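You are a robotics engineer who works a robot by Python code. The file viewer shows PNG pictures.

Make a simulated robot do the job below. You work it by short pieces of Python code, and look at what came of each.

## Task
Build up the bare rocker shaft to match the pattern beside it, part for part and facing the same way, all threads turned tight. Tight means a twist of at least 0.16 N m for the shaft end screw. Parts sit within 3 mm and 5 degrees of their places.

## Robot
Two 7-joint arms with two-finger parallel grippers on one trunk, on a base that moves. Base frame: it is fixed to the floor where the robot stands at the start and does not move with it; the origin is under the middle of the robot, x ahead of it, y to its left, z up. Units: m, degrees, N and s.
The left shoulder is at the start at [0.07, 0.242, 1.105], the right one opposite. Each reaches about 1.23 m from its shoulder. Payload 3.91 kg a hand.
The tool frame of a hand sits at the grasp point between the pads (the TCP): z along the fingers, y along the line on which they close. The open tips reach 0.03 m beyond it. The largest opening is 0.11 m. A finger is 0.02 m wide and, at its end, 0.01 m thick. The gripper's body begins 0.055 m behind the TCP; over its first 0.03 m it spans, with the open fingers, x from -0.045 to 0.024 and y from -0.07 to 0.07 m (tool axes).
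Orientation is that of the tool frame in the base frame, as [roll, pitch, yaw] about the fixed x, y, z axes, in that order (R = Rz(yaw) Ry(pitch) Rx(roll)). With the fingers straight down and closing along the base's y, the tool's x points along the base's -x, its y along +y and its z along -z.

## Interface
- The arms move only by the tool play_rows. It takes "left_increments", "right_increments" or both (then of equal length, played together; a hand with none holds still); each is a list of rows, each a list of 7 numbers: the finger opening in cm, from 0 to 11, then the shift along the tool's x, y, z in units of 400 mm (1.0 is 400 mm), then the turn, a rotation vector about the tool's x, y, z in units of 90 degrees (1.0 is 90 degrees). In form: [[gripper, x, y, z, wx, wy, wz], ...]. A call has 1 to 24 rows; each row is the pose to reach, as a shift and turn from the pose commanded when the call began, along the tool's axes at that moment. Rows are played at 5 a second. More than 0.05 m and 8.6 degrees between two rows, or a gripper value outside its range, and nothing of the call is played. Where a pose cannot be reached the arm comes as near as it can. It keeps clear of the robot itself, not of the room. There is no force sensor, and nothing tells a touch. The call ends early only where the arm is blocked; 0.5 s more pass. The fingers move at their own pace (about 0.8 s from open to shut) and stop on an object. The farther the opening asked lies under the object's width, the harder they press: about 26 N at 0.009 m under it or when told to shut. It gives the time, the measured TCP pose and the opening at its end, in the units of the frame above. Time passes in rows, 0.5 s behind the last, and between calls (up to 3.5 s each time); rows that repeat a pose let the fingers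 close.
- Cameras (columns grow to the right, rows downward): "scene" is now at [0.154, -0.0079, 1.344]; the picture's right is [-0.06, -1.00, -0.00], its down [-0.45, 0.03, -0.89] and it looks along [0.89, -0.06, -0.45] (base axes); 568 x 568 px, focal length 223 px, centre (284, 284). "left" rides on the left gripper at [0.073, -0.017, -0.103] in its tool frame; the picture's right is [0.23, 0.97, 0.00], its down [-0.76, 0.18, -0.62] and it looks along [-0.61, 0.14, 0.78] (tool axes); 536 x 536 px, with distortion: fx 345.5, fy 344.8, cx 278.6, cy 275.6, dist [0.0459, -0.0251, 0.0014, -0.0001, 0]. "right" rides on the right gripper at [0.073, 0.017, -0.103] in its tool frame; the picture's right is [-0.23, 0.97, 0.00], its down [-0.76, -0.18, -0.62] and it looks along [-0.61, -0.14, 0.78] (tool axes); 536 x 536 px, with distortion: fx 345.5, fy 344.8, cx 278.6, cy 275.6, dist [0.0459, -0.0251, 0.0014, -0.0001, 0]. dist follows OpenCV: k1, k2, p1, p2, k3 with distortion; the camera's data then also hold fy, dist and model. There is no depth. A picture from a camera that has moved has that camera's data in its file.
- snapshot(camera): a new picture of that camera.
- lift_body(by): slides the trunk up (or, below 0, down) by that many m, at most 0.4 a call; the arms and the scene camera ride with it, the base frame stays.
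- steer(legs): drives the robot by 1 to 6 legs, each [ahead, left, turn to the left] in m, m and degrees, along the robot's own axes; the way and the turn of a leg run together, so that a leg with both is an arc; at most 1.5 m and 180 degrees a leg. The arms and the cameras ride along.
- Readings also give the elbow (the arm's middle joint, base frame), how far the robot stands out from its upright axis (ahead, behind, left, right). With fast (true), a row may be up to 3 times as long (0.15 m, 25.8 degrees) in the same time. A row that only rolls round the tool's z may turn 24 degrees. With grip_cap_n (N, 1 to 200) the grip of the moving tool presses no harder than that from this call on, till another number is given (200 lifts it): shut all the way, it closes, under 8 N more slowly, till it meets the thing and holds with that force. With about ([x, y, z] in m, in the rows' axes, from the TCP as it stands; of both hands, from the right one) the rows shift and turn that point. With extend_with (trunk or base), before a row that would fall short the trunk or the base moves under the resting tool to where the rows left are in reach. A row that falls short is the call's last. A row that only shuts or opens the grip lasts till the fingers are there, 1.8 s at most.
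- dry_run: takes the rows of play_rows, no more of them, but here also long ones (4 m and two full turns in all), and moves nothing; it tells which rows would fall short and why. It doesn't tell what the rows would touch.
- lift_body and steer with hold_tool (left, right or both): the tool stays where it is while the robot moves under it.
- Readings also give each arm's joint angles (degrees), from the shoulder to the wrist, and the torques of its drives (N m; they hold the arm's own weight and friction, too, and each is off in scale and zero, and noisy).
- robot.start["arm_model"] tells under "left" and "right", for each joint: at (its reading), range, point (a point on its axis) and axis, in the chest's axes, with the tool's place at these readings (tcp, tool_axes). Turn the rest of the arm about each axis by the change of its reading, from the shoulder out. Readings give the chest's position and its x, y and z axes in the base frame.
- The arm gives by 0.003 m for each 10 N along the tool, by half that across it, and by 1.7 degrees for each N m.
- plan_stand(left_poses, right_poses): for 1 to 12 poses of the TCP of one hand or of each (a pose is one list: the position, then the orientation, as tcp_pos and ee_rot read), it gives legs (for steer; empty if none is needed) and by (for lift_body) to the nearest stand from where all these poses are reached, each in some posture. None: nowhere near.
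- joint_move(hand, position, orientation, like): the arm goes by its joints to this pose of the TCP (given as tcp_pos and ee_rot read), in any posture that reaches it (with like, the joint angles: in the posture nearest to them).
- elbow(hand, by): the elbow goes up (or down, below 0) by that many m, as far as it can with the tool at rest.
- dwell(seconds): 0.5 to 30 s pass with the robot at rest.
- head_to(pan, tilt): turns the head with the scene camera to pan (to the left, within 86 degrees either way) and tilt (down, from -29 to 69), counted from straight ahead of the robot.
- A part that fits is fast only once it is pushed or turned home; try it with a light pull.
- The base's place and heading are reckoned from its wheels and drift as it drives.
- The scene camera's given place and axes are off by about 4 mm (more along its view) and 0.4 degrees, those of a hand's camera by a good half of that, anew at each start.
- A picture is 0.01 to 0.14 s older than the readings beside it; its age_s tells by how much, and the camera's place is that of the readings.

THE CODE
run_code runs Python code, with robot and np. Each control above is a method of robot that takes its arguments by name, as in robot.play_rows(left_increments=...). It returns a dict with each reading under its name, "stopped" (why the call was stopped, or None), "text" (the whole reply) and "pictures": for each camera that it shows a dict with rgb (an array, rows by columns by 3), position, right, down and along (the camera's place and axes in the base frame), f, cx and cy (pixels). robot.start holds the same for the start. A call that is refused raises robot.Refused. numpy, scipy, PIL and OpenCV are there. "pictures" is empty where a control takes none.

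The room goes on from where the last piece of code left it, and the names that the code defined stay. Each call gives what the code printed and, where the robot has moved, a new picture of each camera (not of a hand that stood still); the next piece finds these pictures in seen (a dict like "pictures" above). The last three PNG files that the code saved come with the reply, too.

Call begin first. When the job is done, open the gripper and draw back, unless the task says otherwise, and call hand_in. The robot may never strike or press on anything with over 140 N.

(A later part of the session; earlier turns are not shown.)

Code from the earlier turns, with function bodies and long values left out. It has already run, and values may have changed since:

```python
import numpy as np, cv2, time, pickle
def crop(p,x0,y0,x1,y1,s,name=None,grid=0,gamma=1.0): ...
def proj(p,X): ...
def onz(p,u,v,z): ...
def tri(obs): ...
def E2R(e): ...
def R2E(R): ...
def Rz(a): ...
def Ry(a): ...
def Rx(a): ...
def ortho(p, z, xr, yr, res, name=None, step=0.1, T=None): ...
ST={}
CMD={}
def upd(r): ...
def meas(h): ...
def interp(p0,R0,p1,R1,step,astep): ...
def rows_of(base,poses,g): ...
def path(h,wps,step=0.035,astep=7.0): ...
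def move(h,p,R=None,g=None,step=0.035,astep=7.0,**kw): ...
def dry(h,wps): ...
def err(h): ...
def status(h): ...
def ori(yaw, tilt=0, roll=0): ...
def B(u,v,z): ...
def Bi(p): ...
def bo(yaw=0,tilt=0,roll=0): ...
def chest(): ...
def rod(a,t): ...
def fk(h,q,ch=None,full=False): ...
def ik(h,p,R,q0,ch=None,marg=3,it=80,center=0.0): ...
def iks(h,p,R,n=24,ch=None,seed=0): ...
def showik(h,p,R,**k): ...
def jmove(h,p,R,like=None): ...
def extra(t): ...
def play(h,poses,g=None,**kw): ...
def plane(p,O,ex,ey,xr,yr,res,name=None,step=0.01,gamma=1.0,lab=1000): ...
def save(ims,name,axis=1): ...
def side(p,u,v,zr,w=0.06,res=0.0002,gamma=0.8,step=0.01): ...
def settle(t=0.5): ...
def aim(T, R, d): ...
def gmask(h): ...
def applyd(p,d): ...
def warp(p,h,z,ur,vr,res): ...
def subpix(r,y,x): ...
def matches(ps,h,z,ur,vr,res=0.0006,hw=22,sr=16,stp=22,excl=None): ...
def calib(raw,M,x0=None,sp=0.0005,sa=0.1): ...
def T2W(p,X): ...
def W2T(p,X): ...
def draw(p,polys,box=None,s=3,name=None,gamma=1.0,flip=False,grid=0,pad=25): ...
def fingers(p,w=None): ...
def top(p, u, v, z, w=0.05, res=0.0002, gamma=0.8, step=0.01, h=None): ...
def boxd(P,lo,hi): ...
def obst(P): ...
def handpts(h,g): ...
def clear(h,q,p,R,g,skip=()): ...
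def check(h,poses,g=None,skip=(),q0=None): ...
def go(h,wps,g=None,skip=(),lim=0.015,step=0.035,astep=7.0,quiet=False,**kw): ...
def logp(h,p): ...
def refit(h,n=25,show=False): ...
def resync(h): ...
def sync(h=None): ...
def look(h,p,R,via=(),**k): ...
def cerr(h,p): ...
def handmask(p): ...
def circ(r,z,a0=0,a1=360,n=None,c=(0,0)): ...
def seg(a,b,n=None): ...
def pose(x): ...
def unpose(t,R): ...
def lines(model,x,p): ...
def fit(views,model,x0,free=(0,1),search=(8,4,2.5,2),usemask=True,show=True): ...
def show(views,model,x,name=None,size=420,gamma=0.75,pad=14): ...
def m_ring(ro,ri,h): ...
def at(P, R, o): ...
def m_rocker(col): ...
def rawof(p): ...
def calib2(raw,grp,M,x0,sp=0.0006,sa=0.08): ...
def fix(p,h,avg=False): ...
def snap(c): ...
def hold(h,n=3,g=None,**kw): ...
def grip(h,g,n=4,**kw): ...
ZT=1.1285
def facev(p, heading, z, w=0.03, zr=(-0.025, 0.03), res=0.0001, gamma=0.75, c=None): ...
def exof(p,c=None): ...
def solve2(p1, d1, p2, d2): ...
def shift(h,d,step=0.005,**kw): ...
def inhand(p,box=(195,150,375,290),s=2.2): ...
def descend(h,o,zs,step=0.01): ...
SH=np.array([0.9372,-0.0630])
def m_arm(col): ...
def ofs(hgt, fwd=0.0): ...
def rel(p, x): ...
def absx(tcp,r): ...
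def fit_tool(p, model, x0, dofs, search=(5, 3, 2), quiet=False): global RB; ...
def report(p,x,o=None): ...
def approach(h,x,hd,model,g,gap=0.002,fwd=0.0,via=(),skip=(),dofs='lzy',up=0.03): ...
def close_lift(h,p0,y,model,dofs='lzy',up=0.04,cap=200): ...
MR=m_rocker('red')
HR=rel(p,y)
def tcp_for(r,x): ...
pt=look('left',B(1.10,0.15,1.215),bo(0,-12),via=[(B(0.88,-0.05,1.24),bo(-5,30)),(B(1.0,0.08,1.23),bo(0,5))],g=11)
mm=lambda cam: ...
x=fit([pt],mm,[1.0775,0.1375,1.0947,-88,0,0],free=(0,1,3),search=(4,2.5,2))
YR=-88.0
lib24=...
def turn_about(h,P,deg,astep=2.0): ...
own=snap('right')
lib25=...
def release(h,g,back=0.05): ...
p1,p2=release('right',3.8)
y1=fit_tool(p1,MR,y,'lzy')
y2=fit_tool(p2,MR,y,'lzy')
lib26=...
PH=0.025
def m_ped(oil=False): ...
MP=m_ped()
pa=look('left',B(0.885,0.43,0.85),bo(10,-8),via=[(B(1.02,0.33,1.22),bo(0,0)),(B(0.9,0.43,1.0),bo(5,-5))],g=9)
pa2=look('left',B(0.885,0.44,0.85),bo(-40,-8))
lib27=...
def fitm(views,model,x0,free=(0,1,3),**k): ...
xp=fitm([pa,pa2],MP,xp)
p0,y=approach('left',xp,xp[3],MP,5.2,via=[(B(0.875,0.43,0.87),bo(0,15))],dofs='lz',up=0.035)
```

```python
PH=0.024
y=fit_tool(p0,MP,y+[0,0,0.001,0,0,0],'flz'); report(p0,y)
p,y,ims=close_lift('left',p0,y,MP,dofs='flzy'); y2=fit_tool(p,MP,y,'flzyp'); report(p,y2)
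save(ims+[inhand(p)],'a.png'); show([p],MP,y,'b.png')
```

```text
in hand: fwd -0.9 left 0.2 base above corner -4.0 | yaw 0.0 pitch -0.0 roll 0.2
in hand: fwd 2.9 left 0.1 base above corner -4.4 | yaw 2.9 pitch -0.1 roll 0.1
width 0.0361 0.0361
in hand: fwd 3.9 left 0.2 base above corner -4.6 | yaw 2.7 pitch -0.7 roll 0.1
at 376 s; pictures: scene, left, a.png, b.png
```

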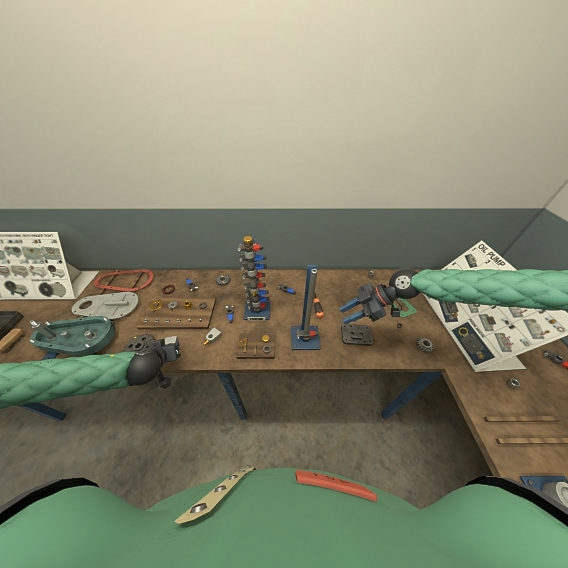

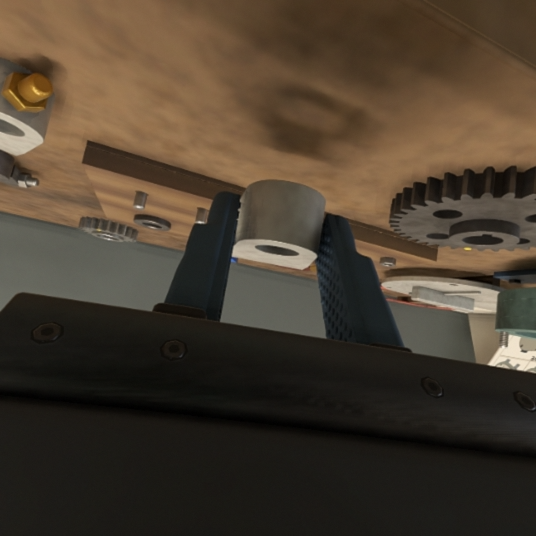

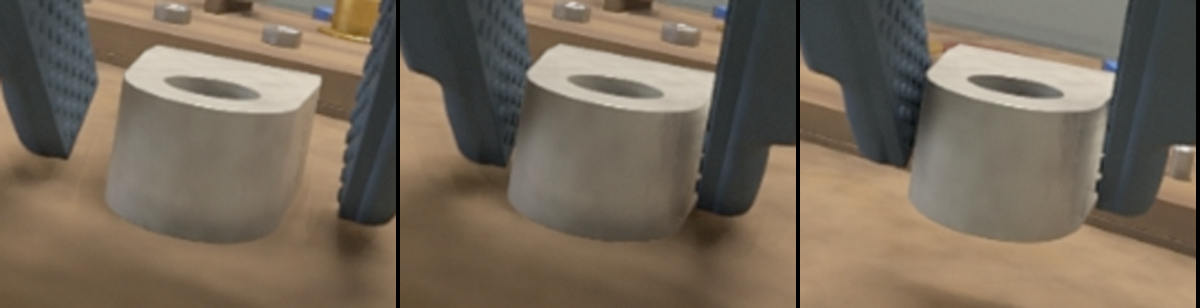

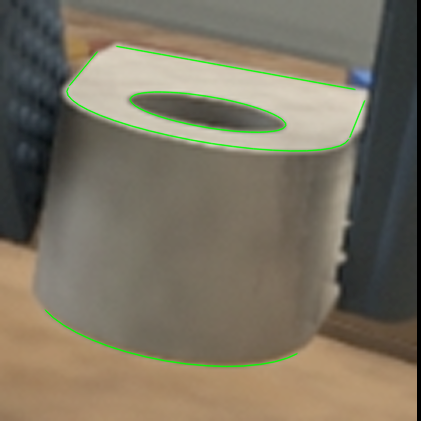

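```python
y=absx(p['tcp'],rel(p,y)); r0=rel(p,y); c=np.sqrt(.5)
HP=(ofs(-0.0038,0.0),np.array([[-c,0,c],[0,1,0],[-c,0,-c]]).T@Rz(0.5))
P_,R_=tcp_for(HP,[SH[0],SH[1],ZT+0.03,0,0,0])
go('right',[(B(0.93,-0.24,1.15),bo(90,40))],g=11)
go('left',[(B(0.86,0.40,0.90),bo(10,45)),(B(0.85,-0.05,0.93),bo(0,45)),(B(0.85,-0.06,1.19),bo(0,45)),(P_,R_)])
move('left',*tcp_for(HP,[SH[0],SH[1],ZT+0.006,0,0,0]),step=0.01)
oh=look('right',B(0.985,-0.175,1.22),bo(100,15)); own=snap('left'); logp('left',own)
yo=fit([oh],MP,absx(own['tcp'],HP),free=(0,1,3)); show([oh],MP,yo,'b.png',size=600,pad=25)
ob=look('right',B(0.94,-0.185,1.165),bo(90,55)); own=snap('left'); print(cerr('left',own))
save([facev(own,0,ZT,w=0.03,zr=(-0.03,0.04)),facev(ob,0,ZT,w=0.048,zr=(-0.03,0.04))],'a.png')
```

```text
near left {'shaft': (0.032, 'hand', 26)}
fit [ 935.7  -61.1 1134.6   -0.9   -0.1    0.1] res px 0.30 n 141
(array([-1.3,  0.1,  1. ]), array([-0.06, -0.05, -0.02]))
at 391 s; pictures: scene, right, left, b.png, a.png
```

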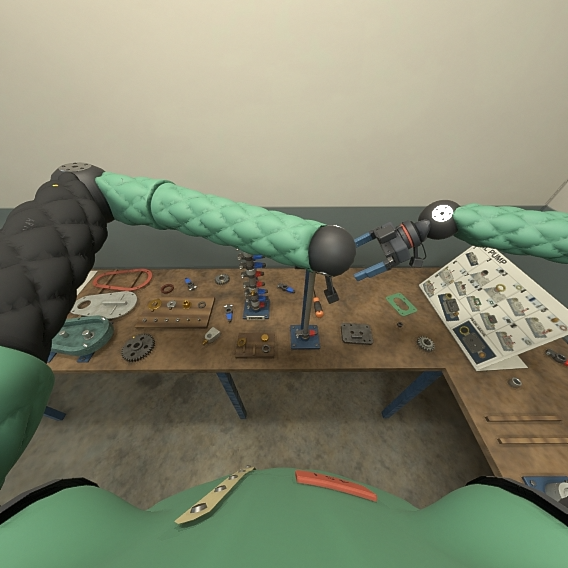

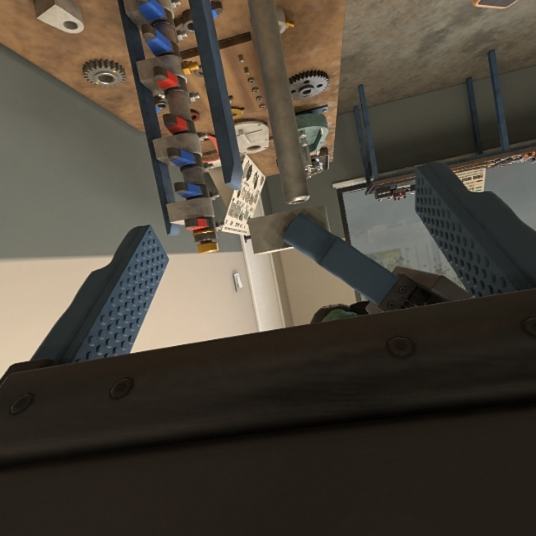

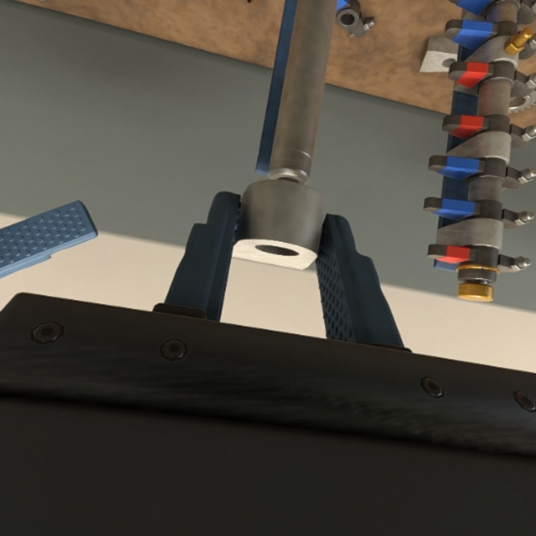

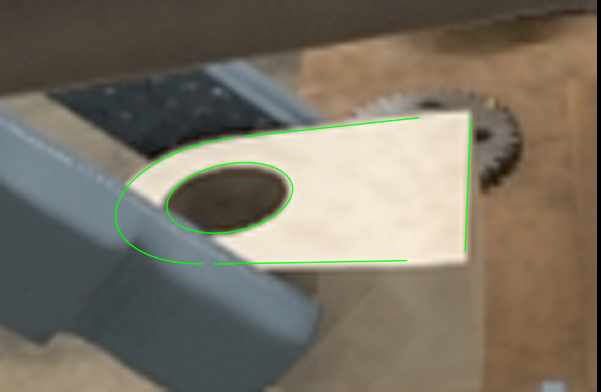

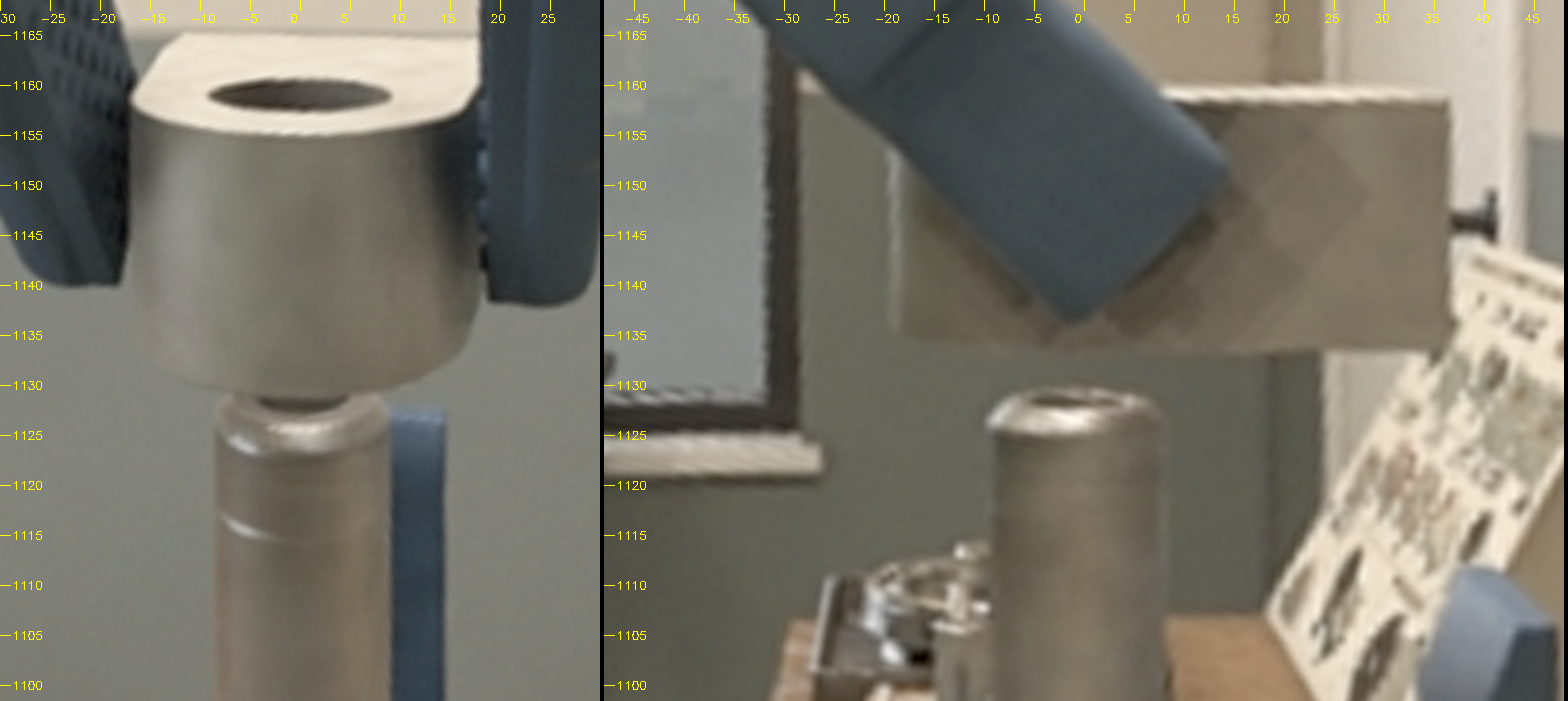

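```python
d=solve2(own,0.3,ob,1.1); print(Bi(d)*1000)
turn_about('left',CMD['left'][0]+CMD['left'][1]@HP[0],0.9)
shift('left',d+[0,0,-0.003]); shift('left',[0,0,-0.018],step=0.002); settle(); own=snap('left'); ob=snap('right'); print(cerr('left',own),ST['left_grip_width'])
save([facev(own,0,ZT-0.01,w=0.03,zr=(-0.03,0.03)),facev(ob,0,ZT-0.01,w=0.048,zr=(-0.03,0.03))],'a.png')
shift('left',[0,0,-0.03],step=0.003); settle(); own=snap('left'); ob=snap('right'); print(cerr('left',own),ST['left_grip_width'])
save([facev(own,0,ZT-0.035,w=0.03,zr=(-0.03,0.03)),facev(ob,0,ZT-0.035,w=0.048,zr=(-0.03,0.03))],'b.png')
```

```text
[ 1.0922 -0.1699  0.    ]
(array([-1.4, -0.7,  3.4]), array([-0.01, -0.29, -0.  ])) 0.0361
(array([-4.5,  0.4,  3.6]), array([ 0.01, -0.14,  0.18])) 0.0176
at 398 s; pictures: scene, left, a.png, b.png
```

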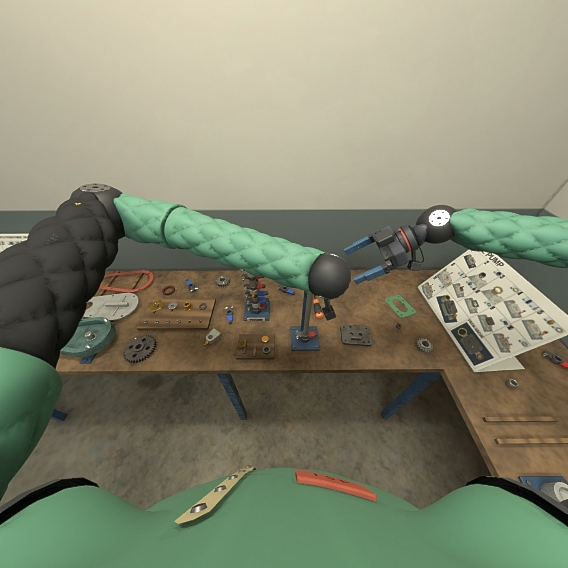

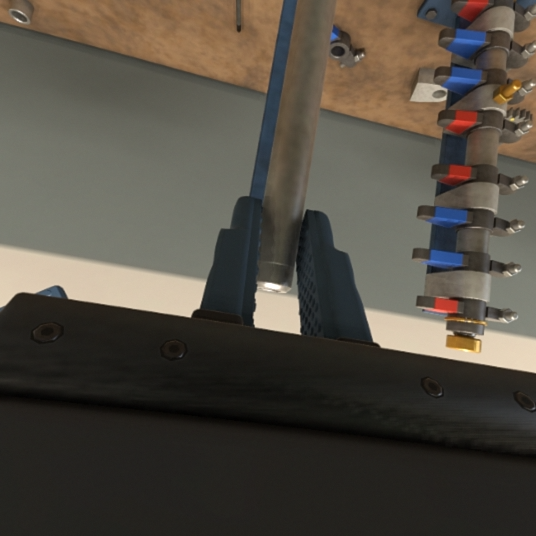

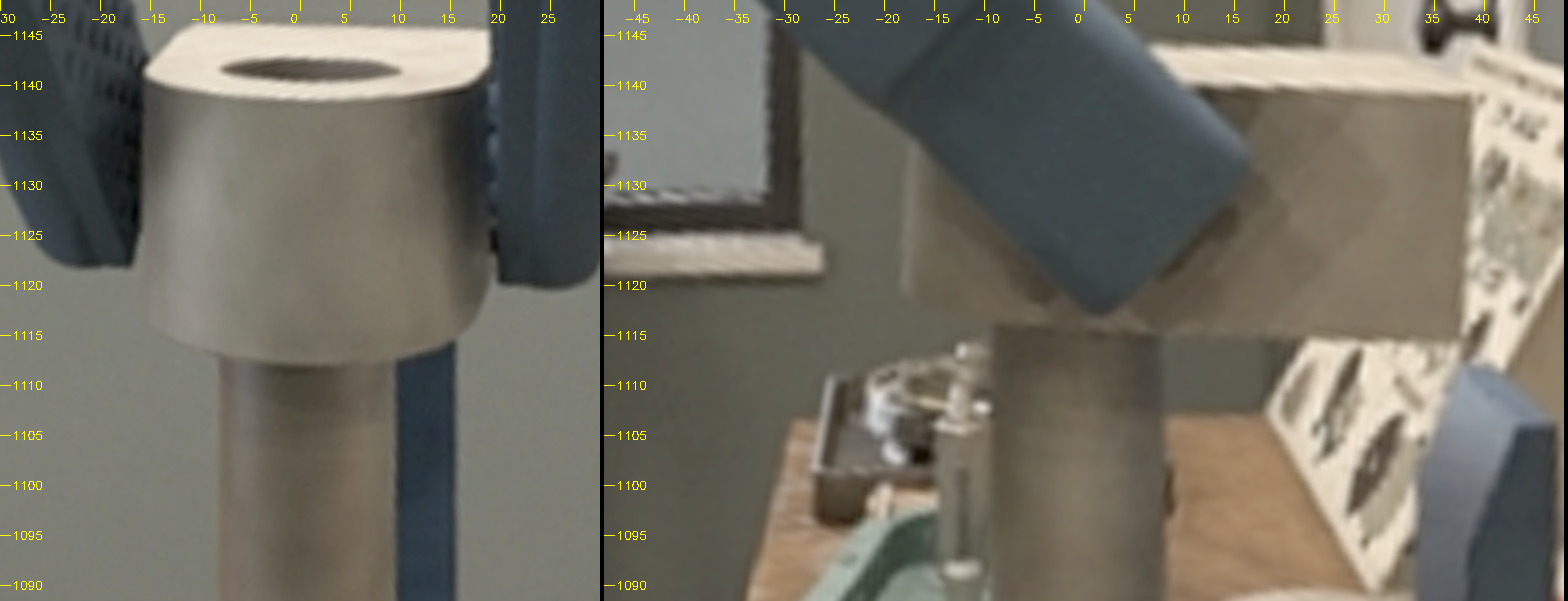

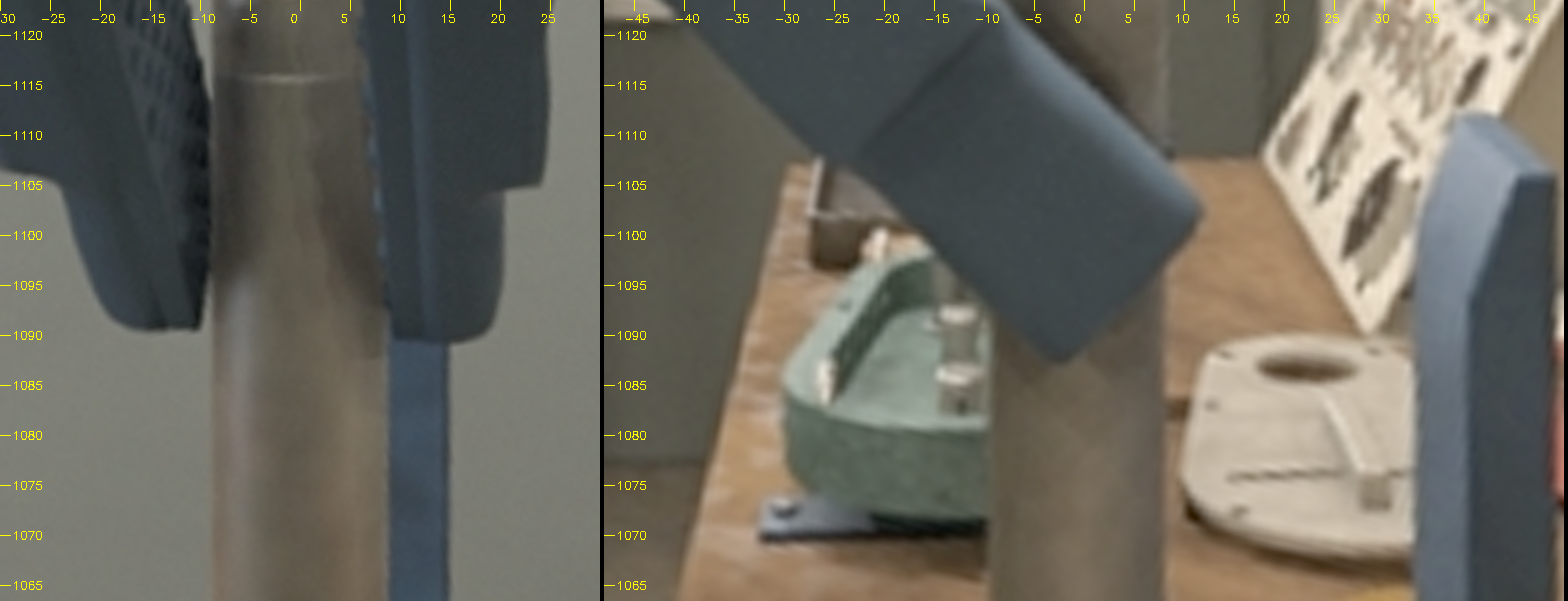

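```python
p1,p2=release('left',5.0,0.06)
ob=look('right',B(0.94,-0.19,0.88),bo(90,48))
save([facev(ob,0,0.80,w=0.06,zr=(-0.03,0.06),res=0.00013)],'a.png')
```

```text
at 405 s; pictures: scene, right, left, a.png
```

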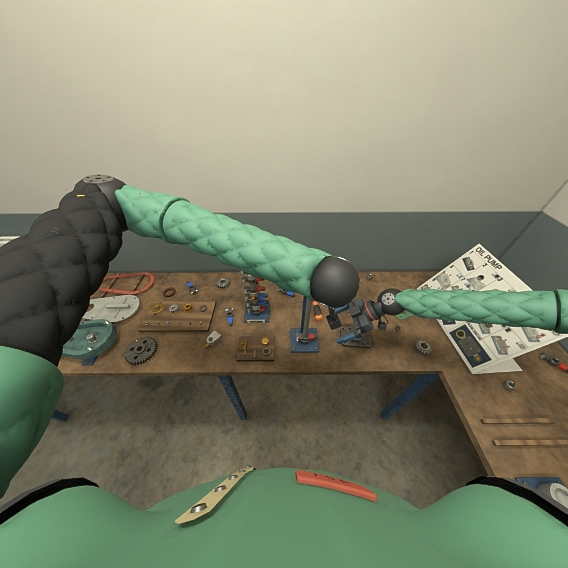

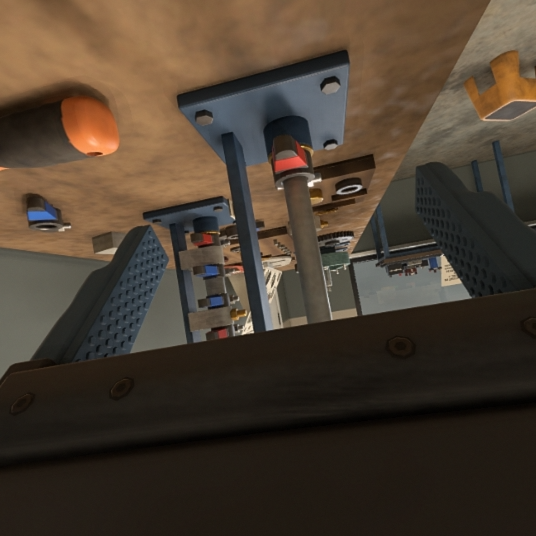

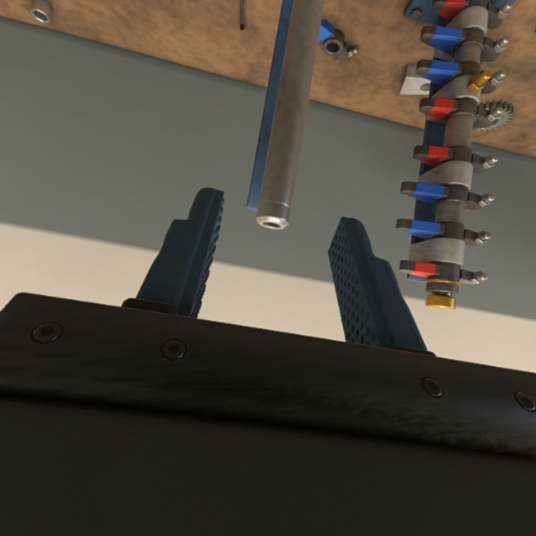

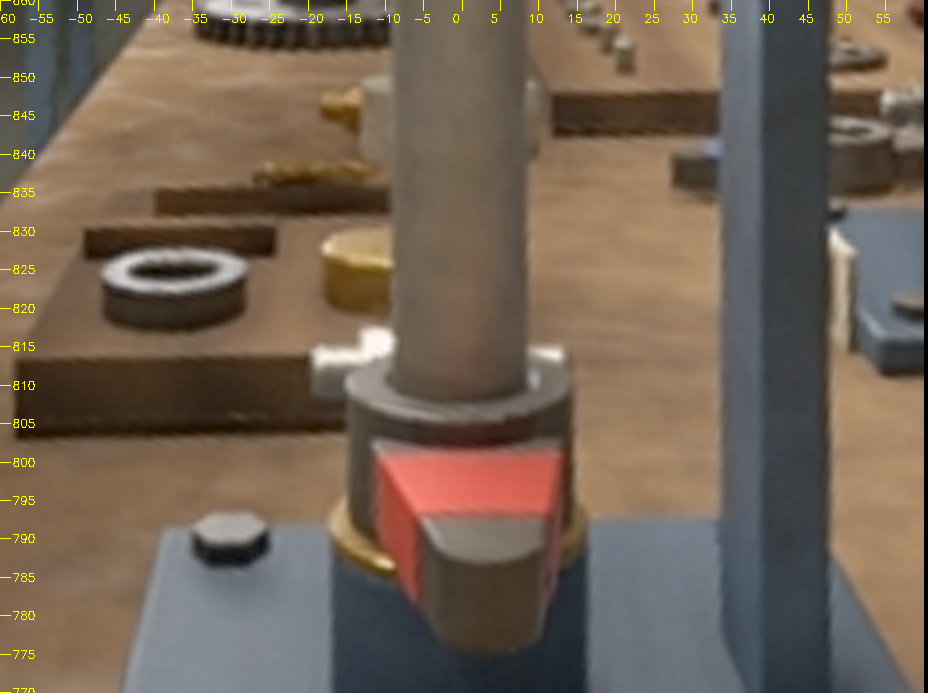

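```python
go('right',[(B(0.94,-0.30,1.10),bo(60,20)),(B(0.95,-0.35,1.2),bo(0,0))])
go('left',[(B(0.92,-0.04,1.25),bo(0,10))],g=11,skip=('shaft',))
settle(); a=snap('left'); b=snap('right')
ims=[]
for pan,tilt in [(0,65),(50,60),(-50,60)]:
    upd(robot.head_to(pan=pan,tilt=tilt)); s=snap('scene'); ims.append(s)
upd(robot.head_to(pan=0,tilt=45))
save([crop(s,0,0,568,568,1) for s in ims[1:]],'b.png'); crop(ims[0],0,0,568,568,2,'a.png')
```

```text
at 419 s; pictures: scene, right, left, b.png, a.png
```

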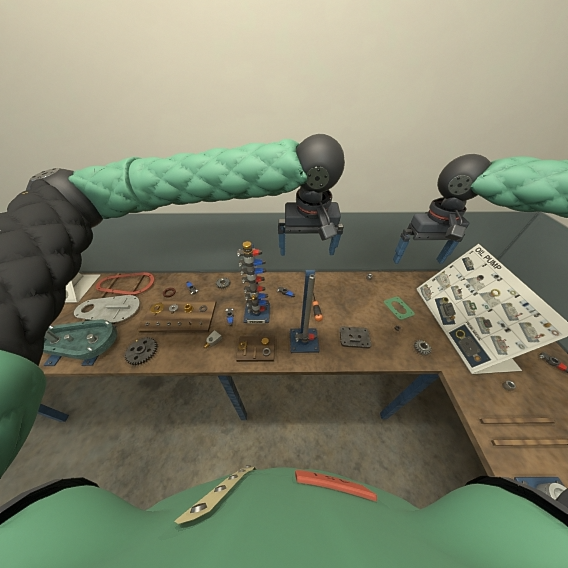

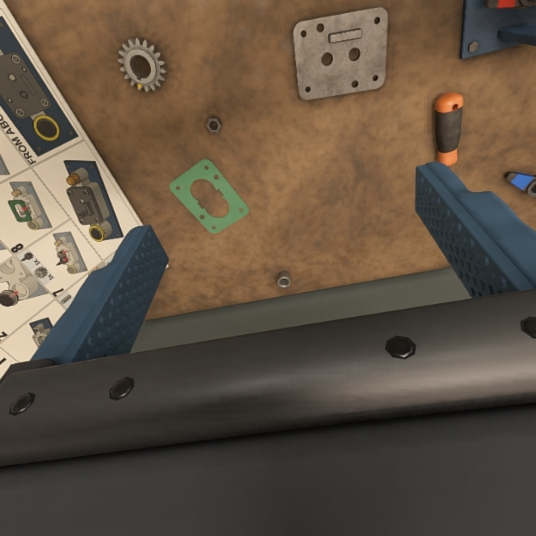

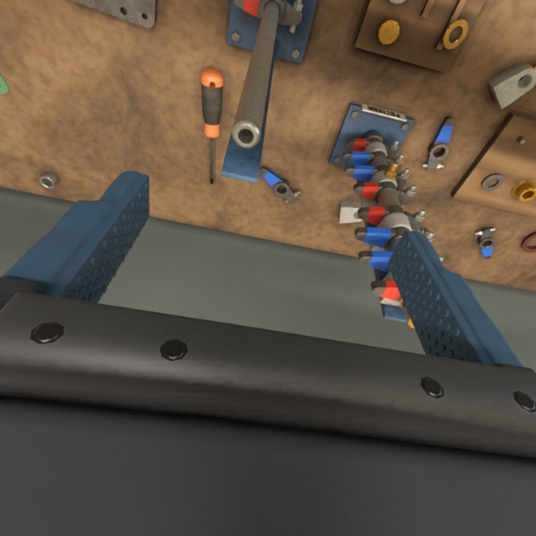

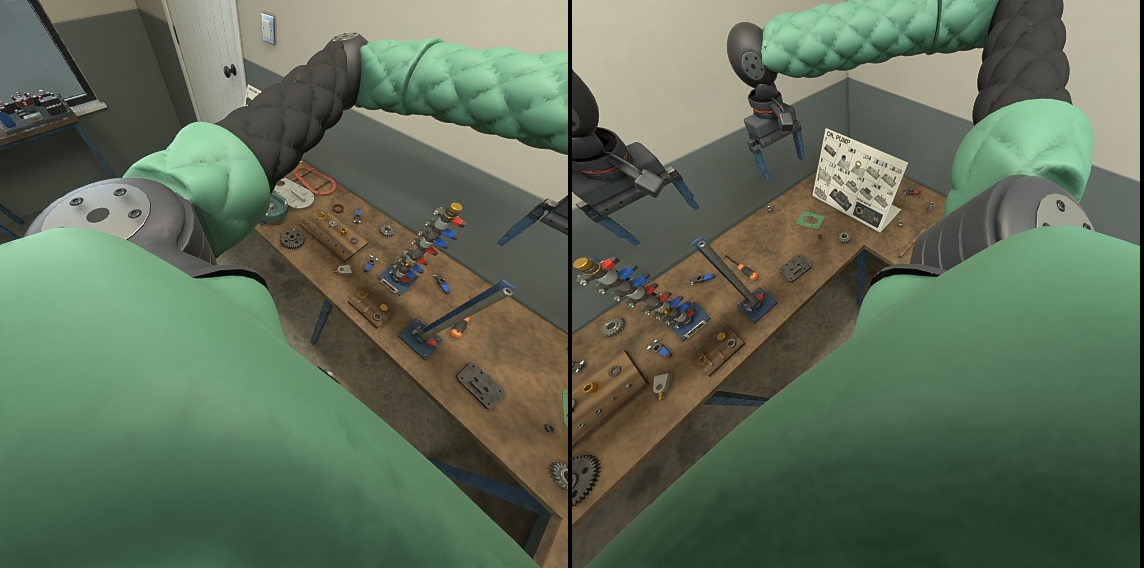

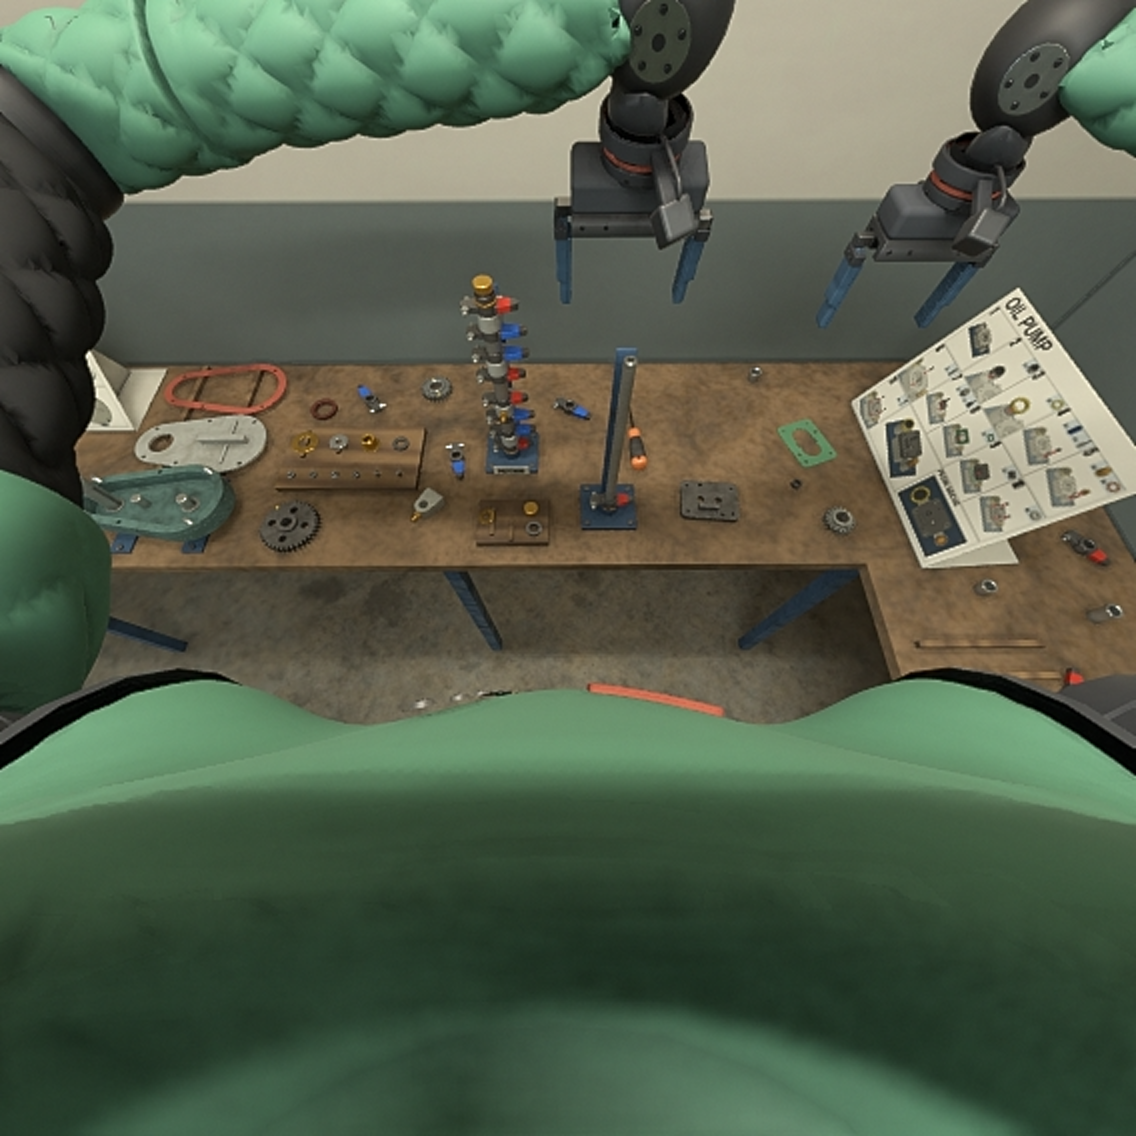

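```python
S=[]
S.append(look('right',B(0.80,-0.30,1.12),bo(170,-5),via=[(B(0.9,-0.33,1.17),bo(90,0))]))
status('right')
S.append(look('right',B(0.78,-0.33,1.10),bo(130,-10)))
S.append(look('left',B(0.85,0.35,1.15),bo(-170,-5),via=[(B(0.93,0.2,1.25),bo(-40,0)),(B(0.90,0.35,1.2),bo(-100,0))]))
save([crop(s,0,0,536,360,1.4) for s in S[:2]],'a.png'); save([crop(S[2],0,0,536,360,1.8)],'b.png')
```

```text
right tcp [ 0.8436 -0.13    1.1198] [-179.8, -5.0, 2.1] w 0.11 err mm [-0.8  0.1 -0.2] deg [0.19 0.01 0.32] 
  q [109.5, 76.3, -118.9, 144.9, 79.0, -79.5, -101.5] elbow [0.6945, -0.6049, 1.4019]
Traceback (most recent call last):
  File "code53", line 5, in <module>
    S.append(look('right',B(0.78,-0.33,1.10),bo(130,-10)))
             ~~~~^^^^^^^^^^^^^^^^^^^^^^^^^^^^^^^^^^^^^^^^
RuntimeError: right hand would fall short: row 1, 2 (row 1: joint 4 at its end (1 is at the shoulder); short by 0.018 m and 16.0 degrees; the last pose is in reach with the trunk moved by 0.1 m; with extend_with the robot looks for a place from which the rows are in reach)
at 425 s; pictures: scene, right
```

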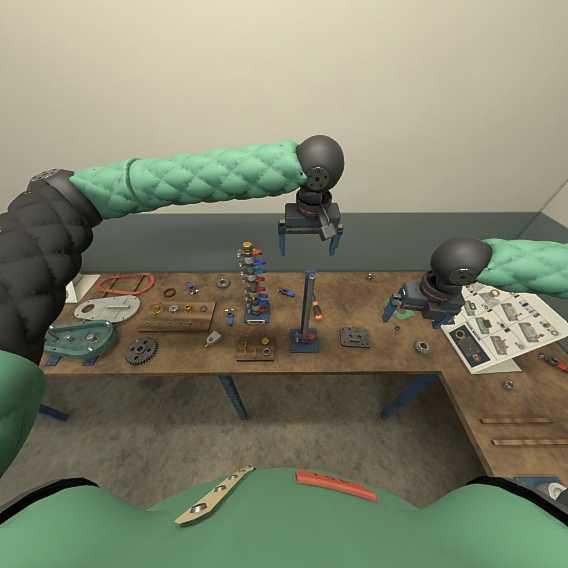

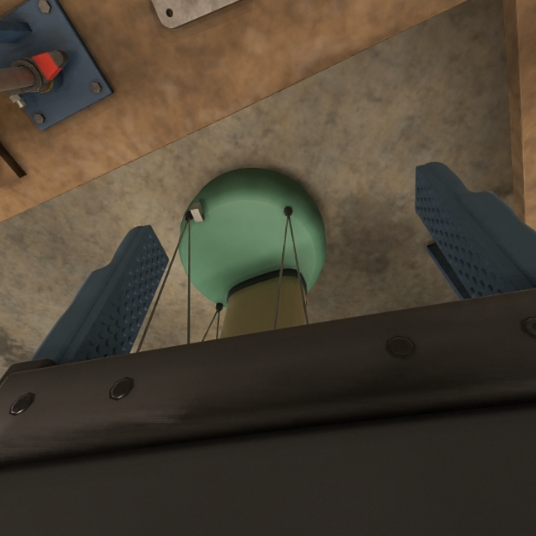

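```python
crop(S[0],150,150,340,330,5,'a.png',grid=10,gamma=0.8)
print(ST['trunk travel left (down, up)'],ST['robot x, y, heading'])
go('right',[(B(0.88,-0.33,1.15),bo(120,0))])
S.append(look('left',B(0.86,0.35,1.12),bo(-160,-10),via=[(B(0.95,0.2,1.25),bo(-40,0)),(B(0.92,0.35,1.2),bo(-100,0))])); status('left')
```

```text
[-0.806, 0.134] [0.3159, 0.0907, 11.4]
left tcp [0.7693 0.5179 1.1201] [179.8, -9.9, 31.9] w 0.1103 err mm [-0.8 -0.6  0.1] deg [-0.2  -0.01  0.06] 
  q [74.3, 74.2, -80.9, 139.7, 72.5, -88.4, -94.3] elbow [0.4082, 0.8783, 1.3185]
at 434 s; pictures: scene, right, left, a.png
```

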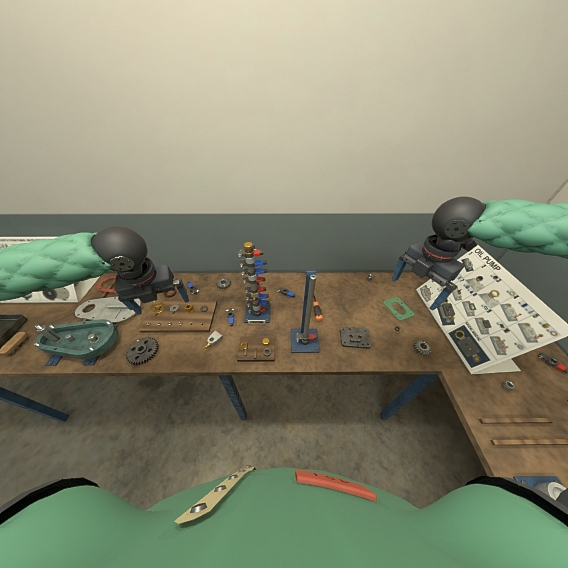

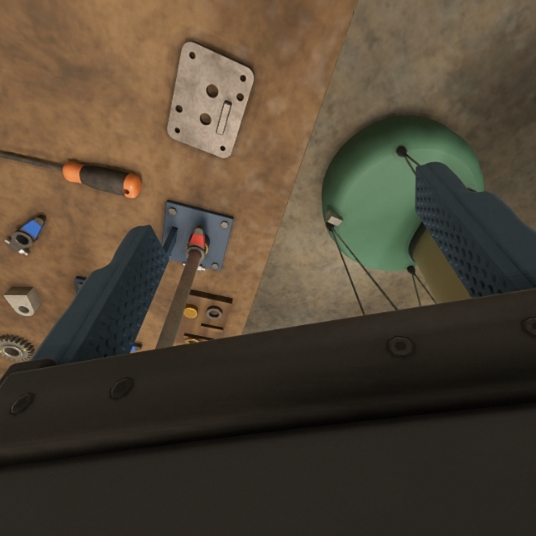

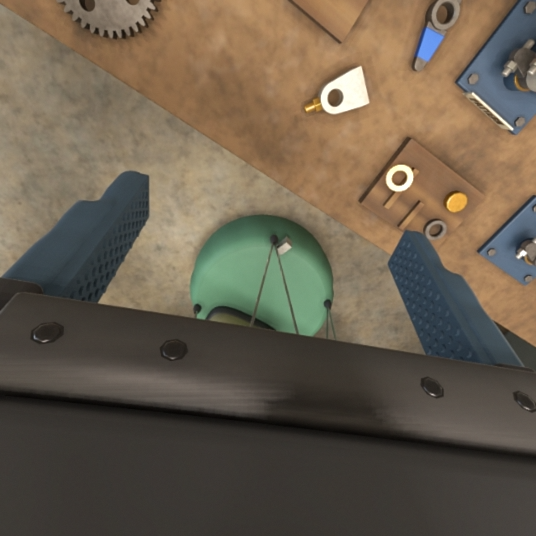

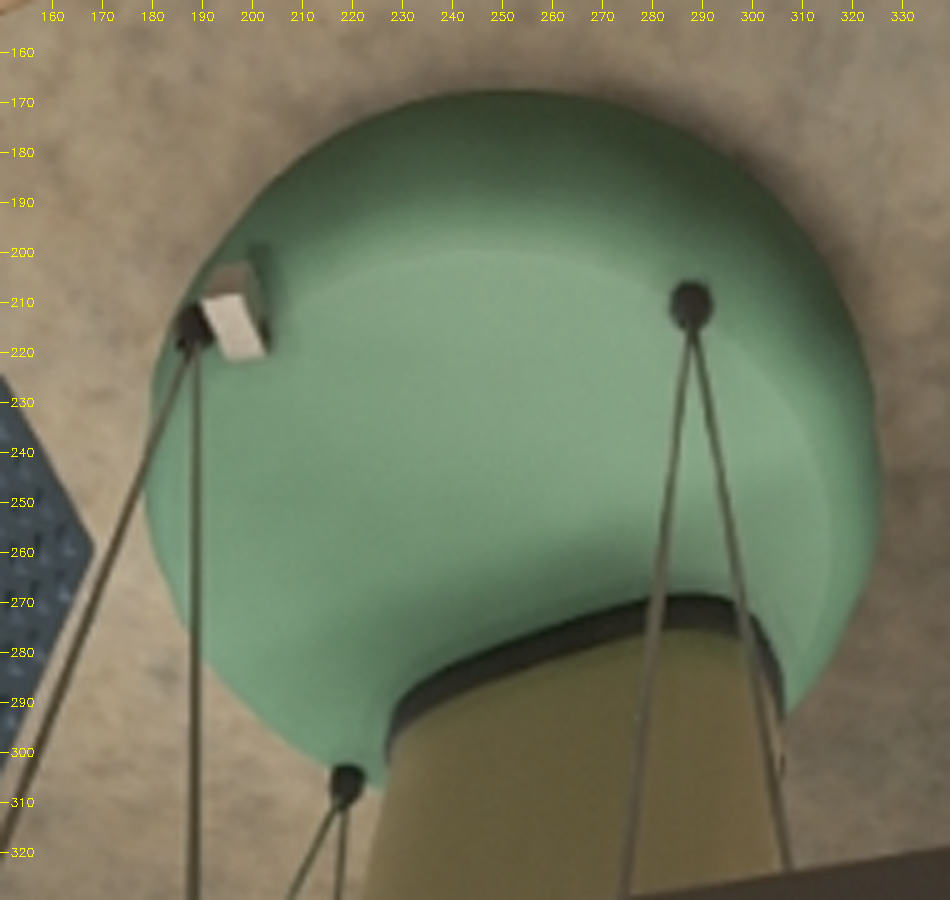

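```python
sr=snap('right')
X,e=tri([(S[0],196.5,213),(S[-1],284.5,245.5),(sr,335,217)]); print(Bi(X),e)
print('anchor',Bi(tri([(S[0],188,215),(S[-1],274,240)])[0]),'anchor R',Bi(tri([(S[0],288,210.5),(S[-1],328,303),(sr,401,150)])[0]))
PB=X
for h in('left','right'):
  for yaw,tilt in[(180,20),(180,0),(-150,20),(120,20),(0,-10)]:
    R=bo(yaw,tilt); print(h,yaw,tilt); showik(h,X-0.1*R[:,2],R,n=10)
```

```text
[0.5647 0.0911 0.2385] [0.0044, 0.0045, 0.0044]
anchor [0.5645 0.127  0.23  ] anchor R [ 0.4594 -0.1656  0.2242]
left 180 20
   [  19.   21.  -94.   66.   49.  -55. -119.] margin 44 elbow(B) [0.57 0.42 0.87]
   [  -3.   14.  -50.   66.   24.  -69. -140.] margin 32 elbow(B) [0.4  0.37 0.83]
left 180 0
   [ 12.  24. -92.  75.  15. -51. -98.] margin 47 elbow(B) [0.51 0.46 0.87]
   [   2.   23.  -75.   75.   10.  -54. -110.] margin 46 elbow(B) [0.43 0.45 0.85]
   [  -7.   20.  -59.   75.    5.  -55. -121.] margin 43 elbow(B) [0.36 0.42 0.85]
   [-25. -18.   6.  75. 161.  49.  -0.] margin 3 elbow(B) [0.21 0.1  0.88]
left -150 20
   [ 15.  25. -88.  69.  50. -46. -97.] margin 48 elbow(B) [0.54 0.46 0.88]
   [  -8.   15.  -42.   69.   28.  -62. -121.] margin 38 elbow(B) [0.36 0.38 0.84]
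left 120 20
   [  26.   12. -113.   65.   40.  -64. -153.] margin 19 elbow(B) [0.63 0.35 0.88]
   [-18. -13. -11.  65. -34. -67. 147.] margin 10 elbow(B) [0.28 0.14 0.85]
left 0 -10
   [  5.  22. -74.  72.  25. -58.  61.] margin 45 elbow(B) [0.46 0.44 0.85]
   [-18.   1. -23.  72.  -2. -64.  24.] margin 24 elbow(B) [0.27 0.27 0.84]
   [  27.   21. -112.   72. -141.   46.  -96.] margin 23 elbow(B) [0.62 0.43 0.9 ]
right 180 20
   [  21.    8.  -97.   58.   50.  -56. -115.] margin 31 elbow(B) [ 0.58 -0.26  0.86]
right 180 0
   [ 15.  12. -96.  67.  17. -55. -93.] margin 35 elbow(B) [ 0.53 -0.29  0.85]
   [   3.   11.  -75.   67.    7.  -57. -109.] margin 34 elbow(B) [ 0.43 -0.29  0.83]
   [-22. -13. -17.  67. 157.  52.  26.] margin 7 elbow(B) [ 0.24 -0.09  0.86]
right -150 20
   [  22.    3. -103.   54.   47.  -63. -136.] margin 26 elbow(B) [ 0.6  -0.21  0.86]
right 120 20
   [ 16.  18. -93.  67.  42. -36. -56.] margin 41 elbow(B) [ 0.54 -0.35  0.86]
   [-14.   2. -32.  67.  18. -55. -99.] margin 25 elbow(B) [ 0.3  -0.22  0.83]
right 0 -10
   [ 14.  11. -88.  64.  29. -57.  72.] margin 34 elbow(B) [ 0.52 -0.28  0.84]
   [  28.    8. -116.   64. -137.   48.  -92.] margin 27 elbow(B) [ 0.64 -0.26  0.88]
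   [ -6.   4. -50.  64.   6. -64.  47.] margin 27 elbow(B) [ 0.37 -0.22  0.82]
at 434 s; pictures: none, as the robot has not moved
```

```python
go('left',[(B(0.74,0.48,0.93),bo(-170,0)),(B(0.66,0.46,0.80),bo(-175,0))],g=9); status('left')
go('left',[(B(0.65,0.35,0.60),bo(-180,0))]); status('left')
f1=look('left',B(0.61,0.11,0.42),bo(-180,0)); status('left'); print(ST['chest position'])
crop(f1,100,0,460,300,3.4,'a.png',gamma=0.8,grid=20)
```

```text
left tcp [0.5507 0.5869 0.8008] [179.9, 0.3, 16.9] w 0.09 err mm [-1.3  1.7  0.8] deg [-0.18  0.26  0.1 ] 
  q [43.5, 85.0, -99.4, 132.5, 42.7, -55.4, -111.5] elbow [0.2806, 0.8792, 1.2992]
left tcp [0.5651 0.4765 0.6001] [-180.0, 0.2, 12.0] w 0.09 err mm [0.4 1.  0.1] deg [-0.04  0.2   0.2 ] 
  q [37.9, 60.7, -107.9, 114.6, 27.8, -52.6, -98.1] elbow [0.4124, 0.8234, 1.1187]
left tcp [0.5747 0.2359 0.4157] [-180.0, 0.2, 12.0] w 0.09 err mm [ 0.   3.2 -4.2] deg [-0.06  0.2   0.2 ] 
  q [26.6, 29.8, -106.4, 88.9, 21.5, -55.3, -87.5] elbow [0.4945, 0.6167, 0.9197]
[0.3266, 0.0908, 1.3604]
at 443 s; pictures: scene, left, a.png
```

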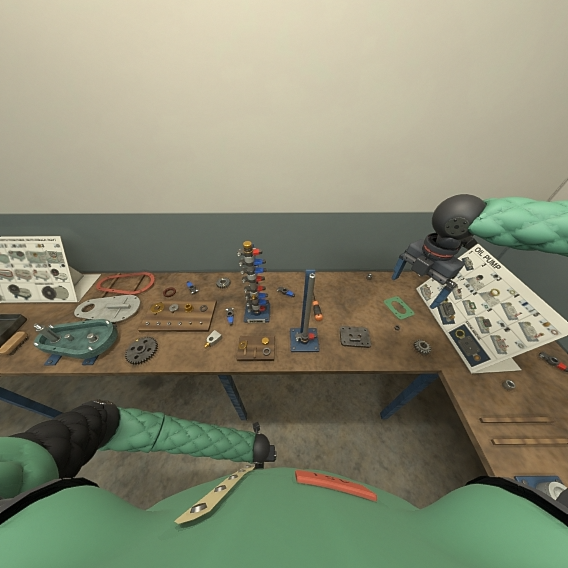

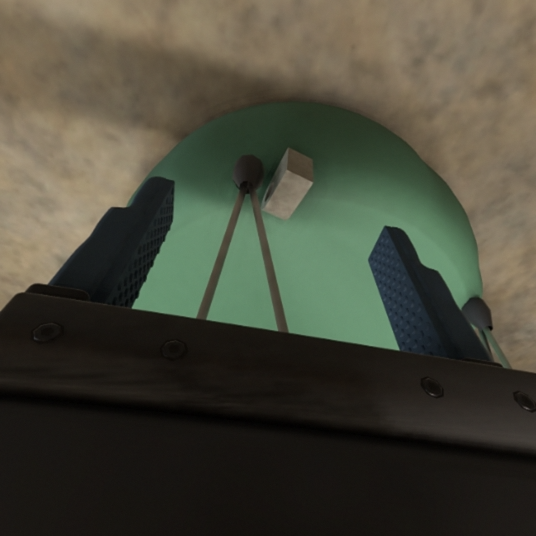

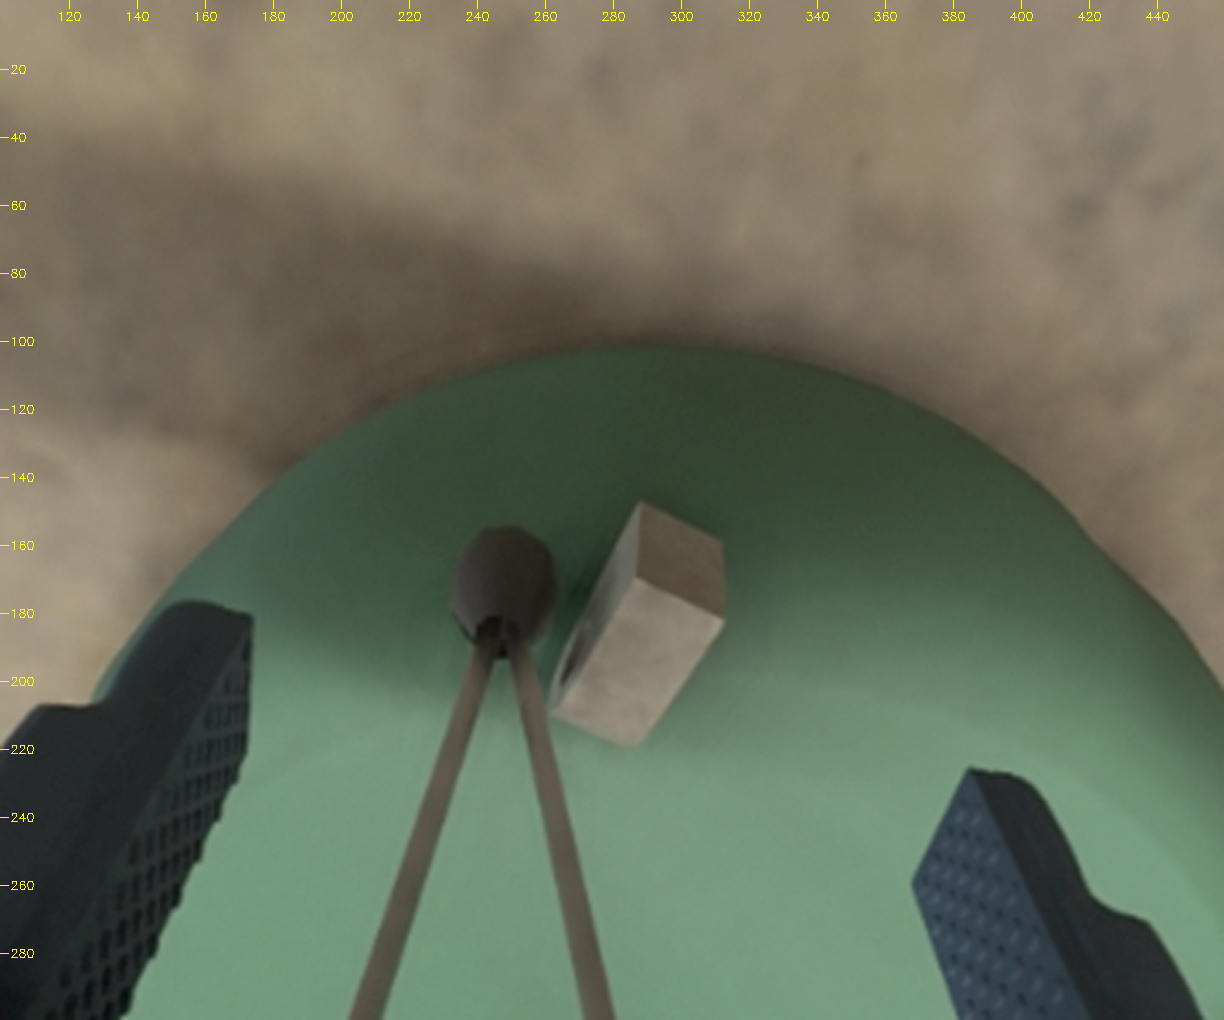

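```python
R=bo(-195,35); f2=look('left',at(B(0.575,0.09,0.245),R,[0,0,0.12]),R,g=7); status('left')
R=bo(-150,25); f3=look('left',at(B(0.575,0.09,0.245),R,[0,0,0.12]),R); status('left')
save([crop(f,190,110,350,270,4,gamma=0.7,grid=10) for f in(f2,f3)],'a.png')
```

```text
left tcp [0.6143 0.203  0.3439] [180.0, 35.2, -3.1] w 0.07 err mm [1.1 1.  0.6] deg [0.   0.2  0.09] 
  q [29.8, 12.5, -107.0, 56.4, 73.1, -64.3, -138.3] elbow [0.5711, 0.4775, 0.8891]
left tcp [0.5836 0.2411 0.3534] [-179.7, 25.2, 41.7] w 0.07 err mm [ 1.3  1.4 -0.3] deg [ 0.06  0.33 -0.22] 
  q [24.1, 26.7, -98.9, 71.6, 64.5, -43.1, -98.5] elbow [0.4871, 0.5919, 0.9006]
at 447 s; pictures: scene, left, a.png
```

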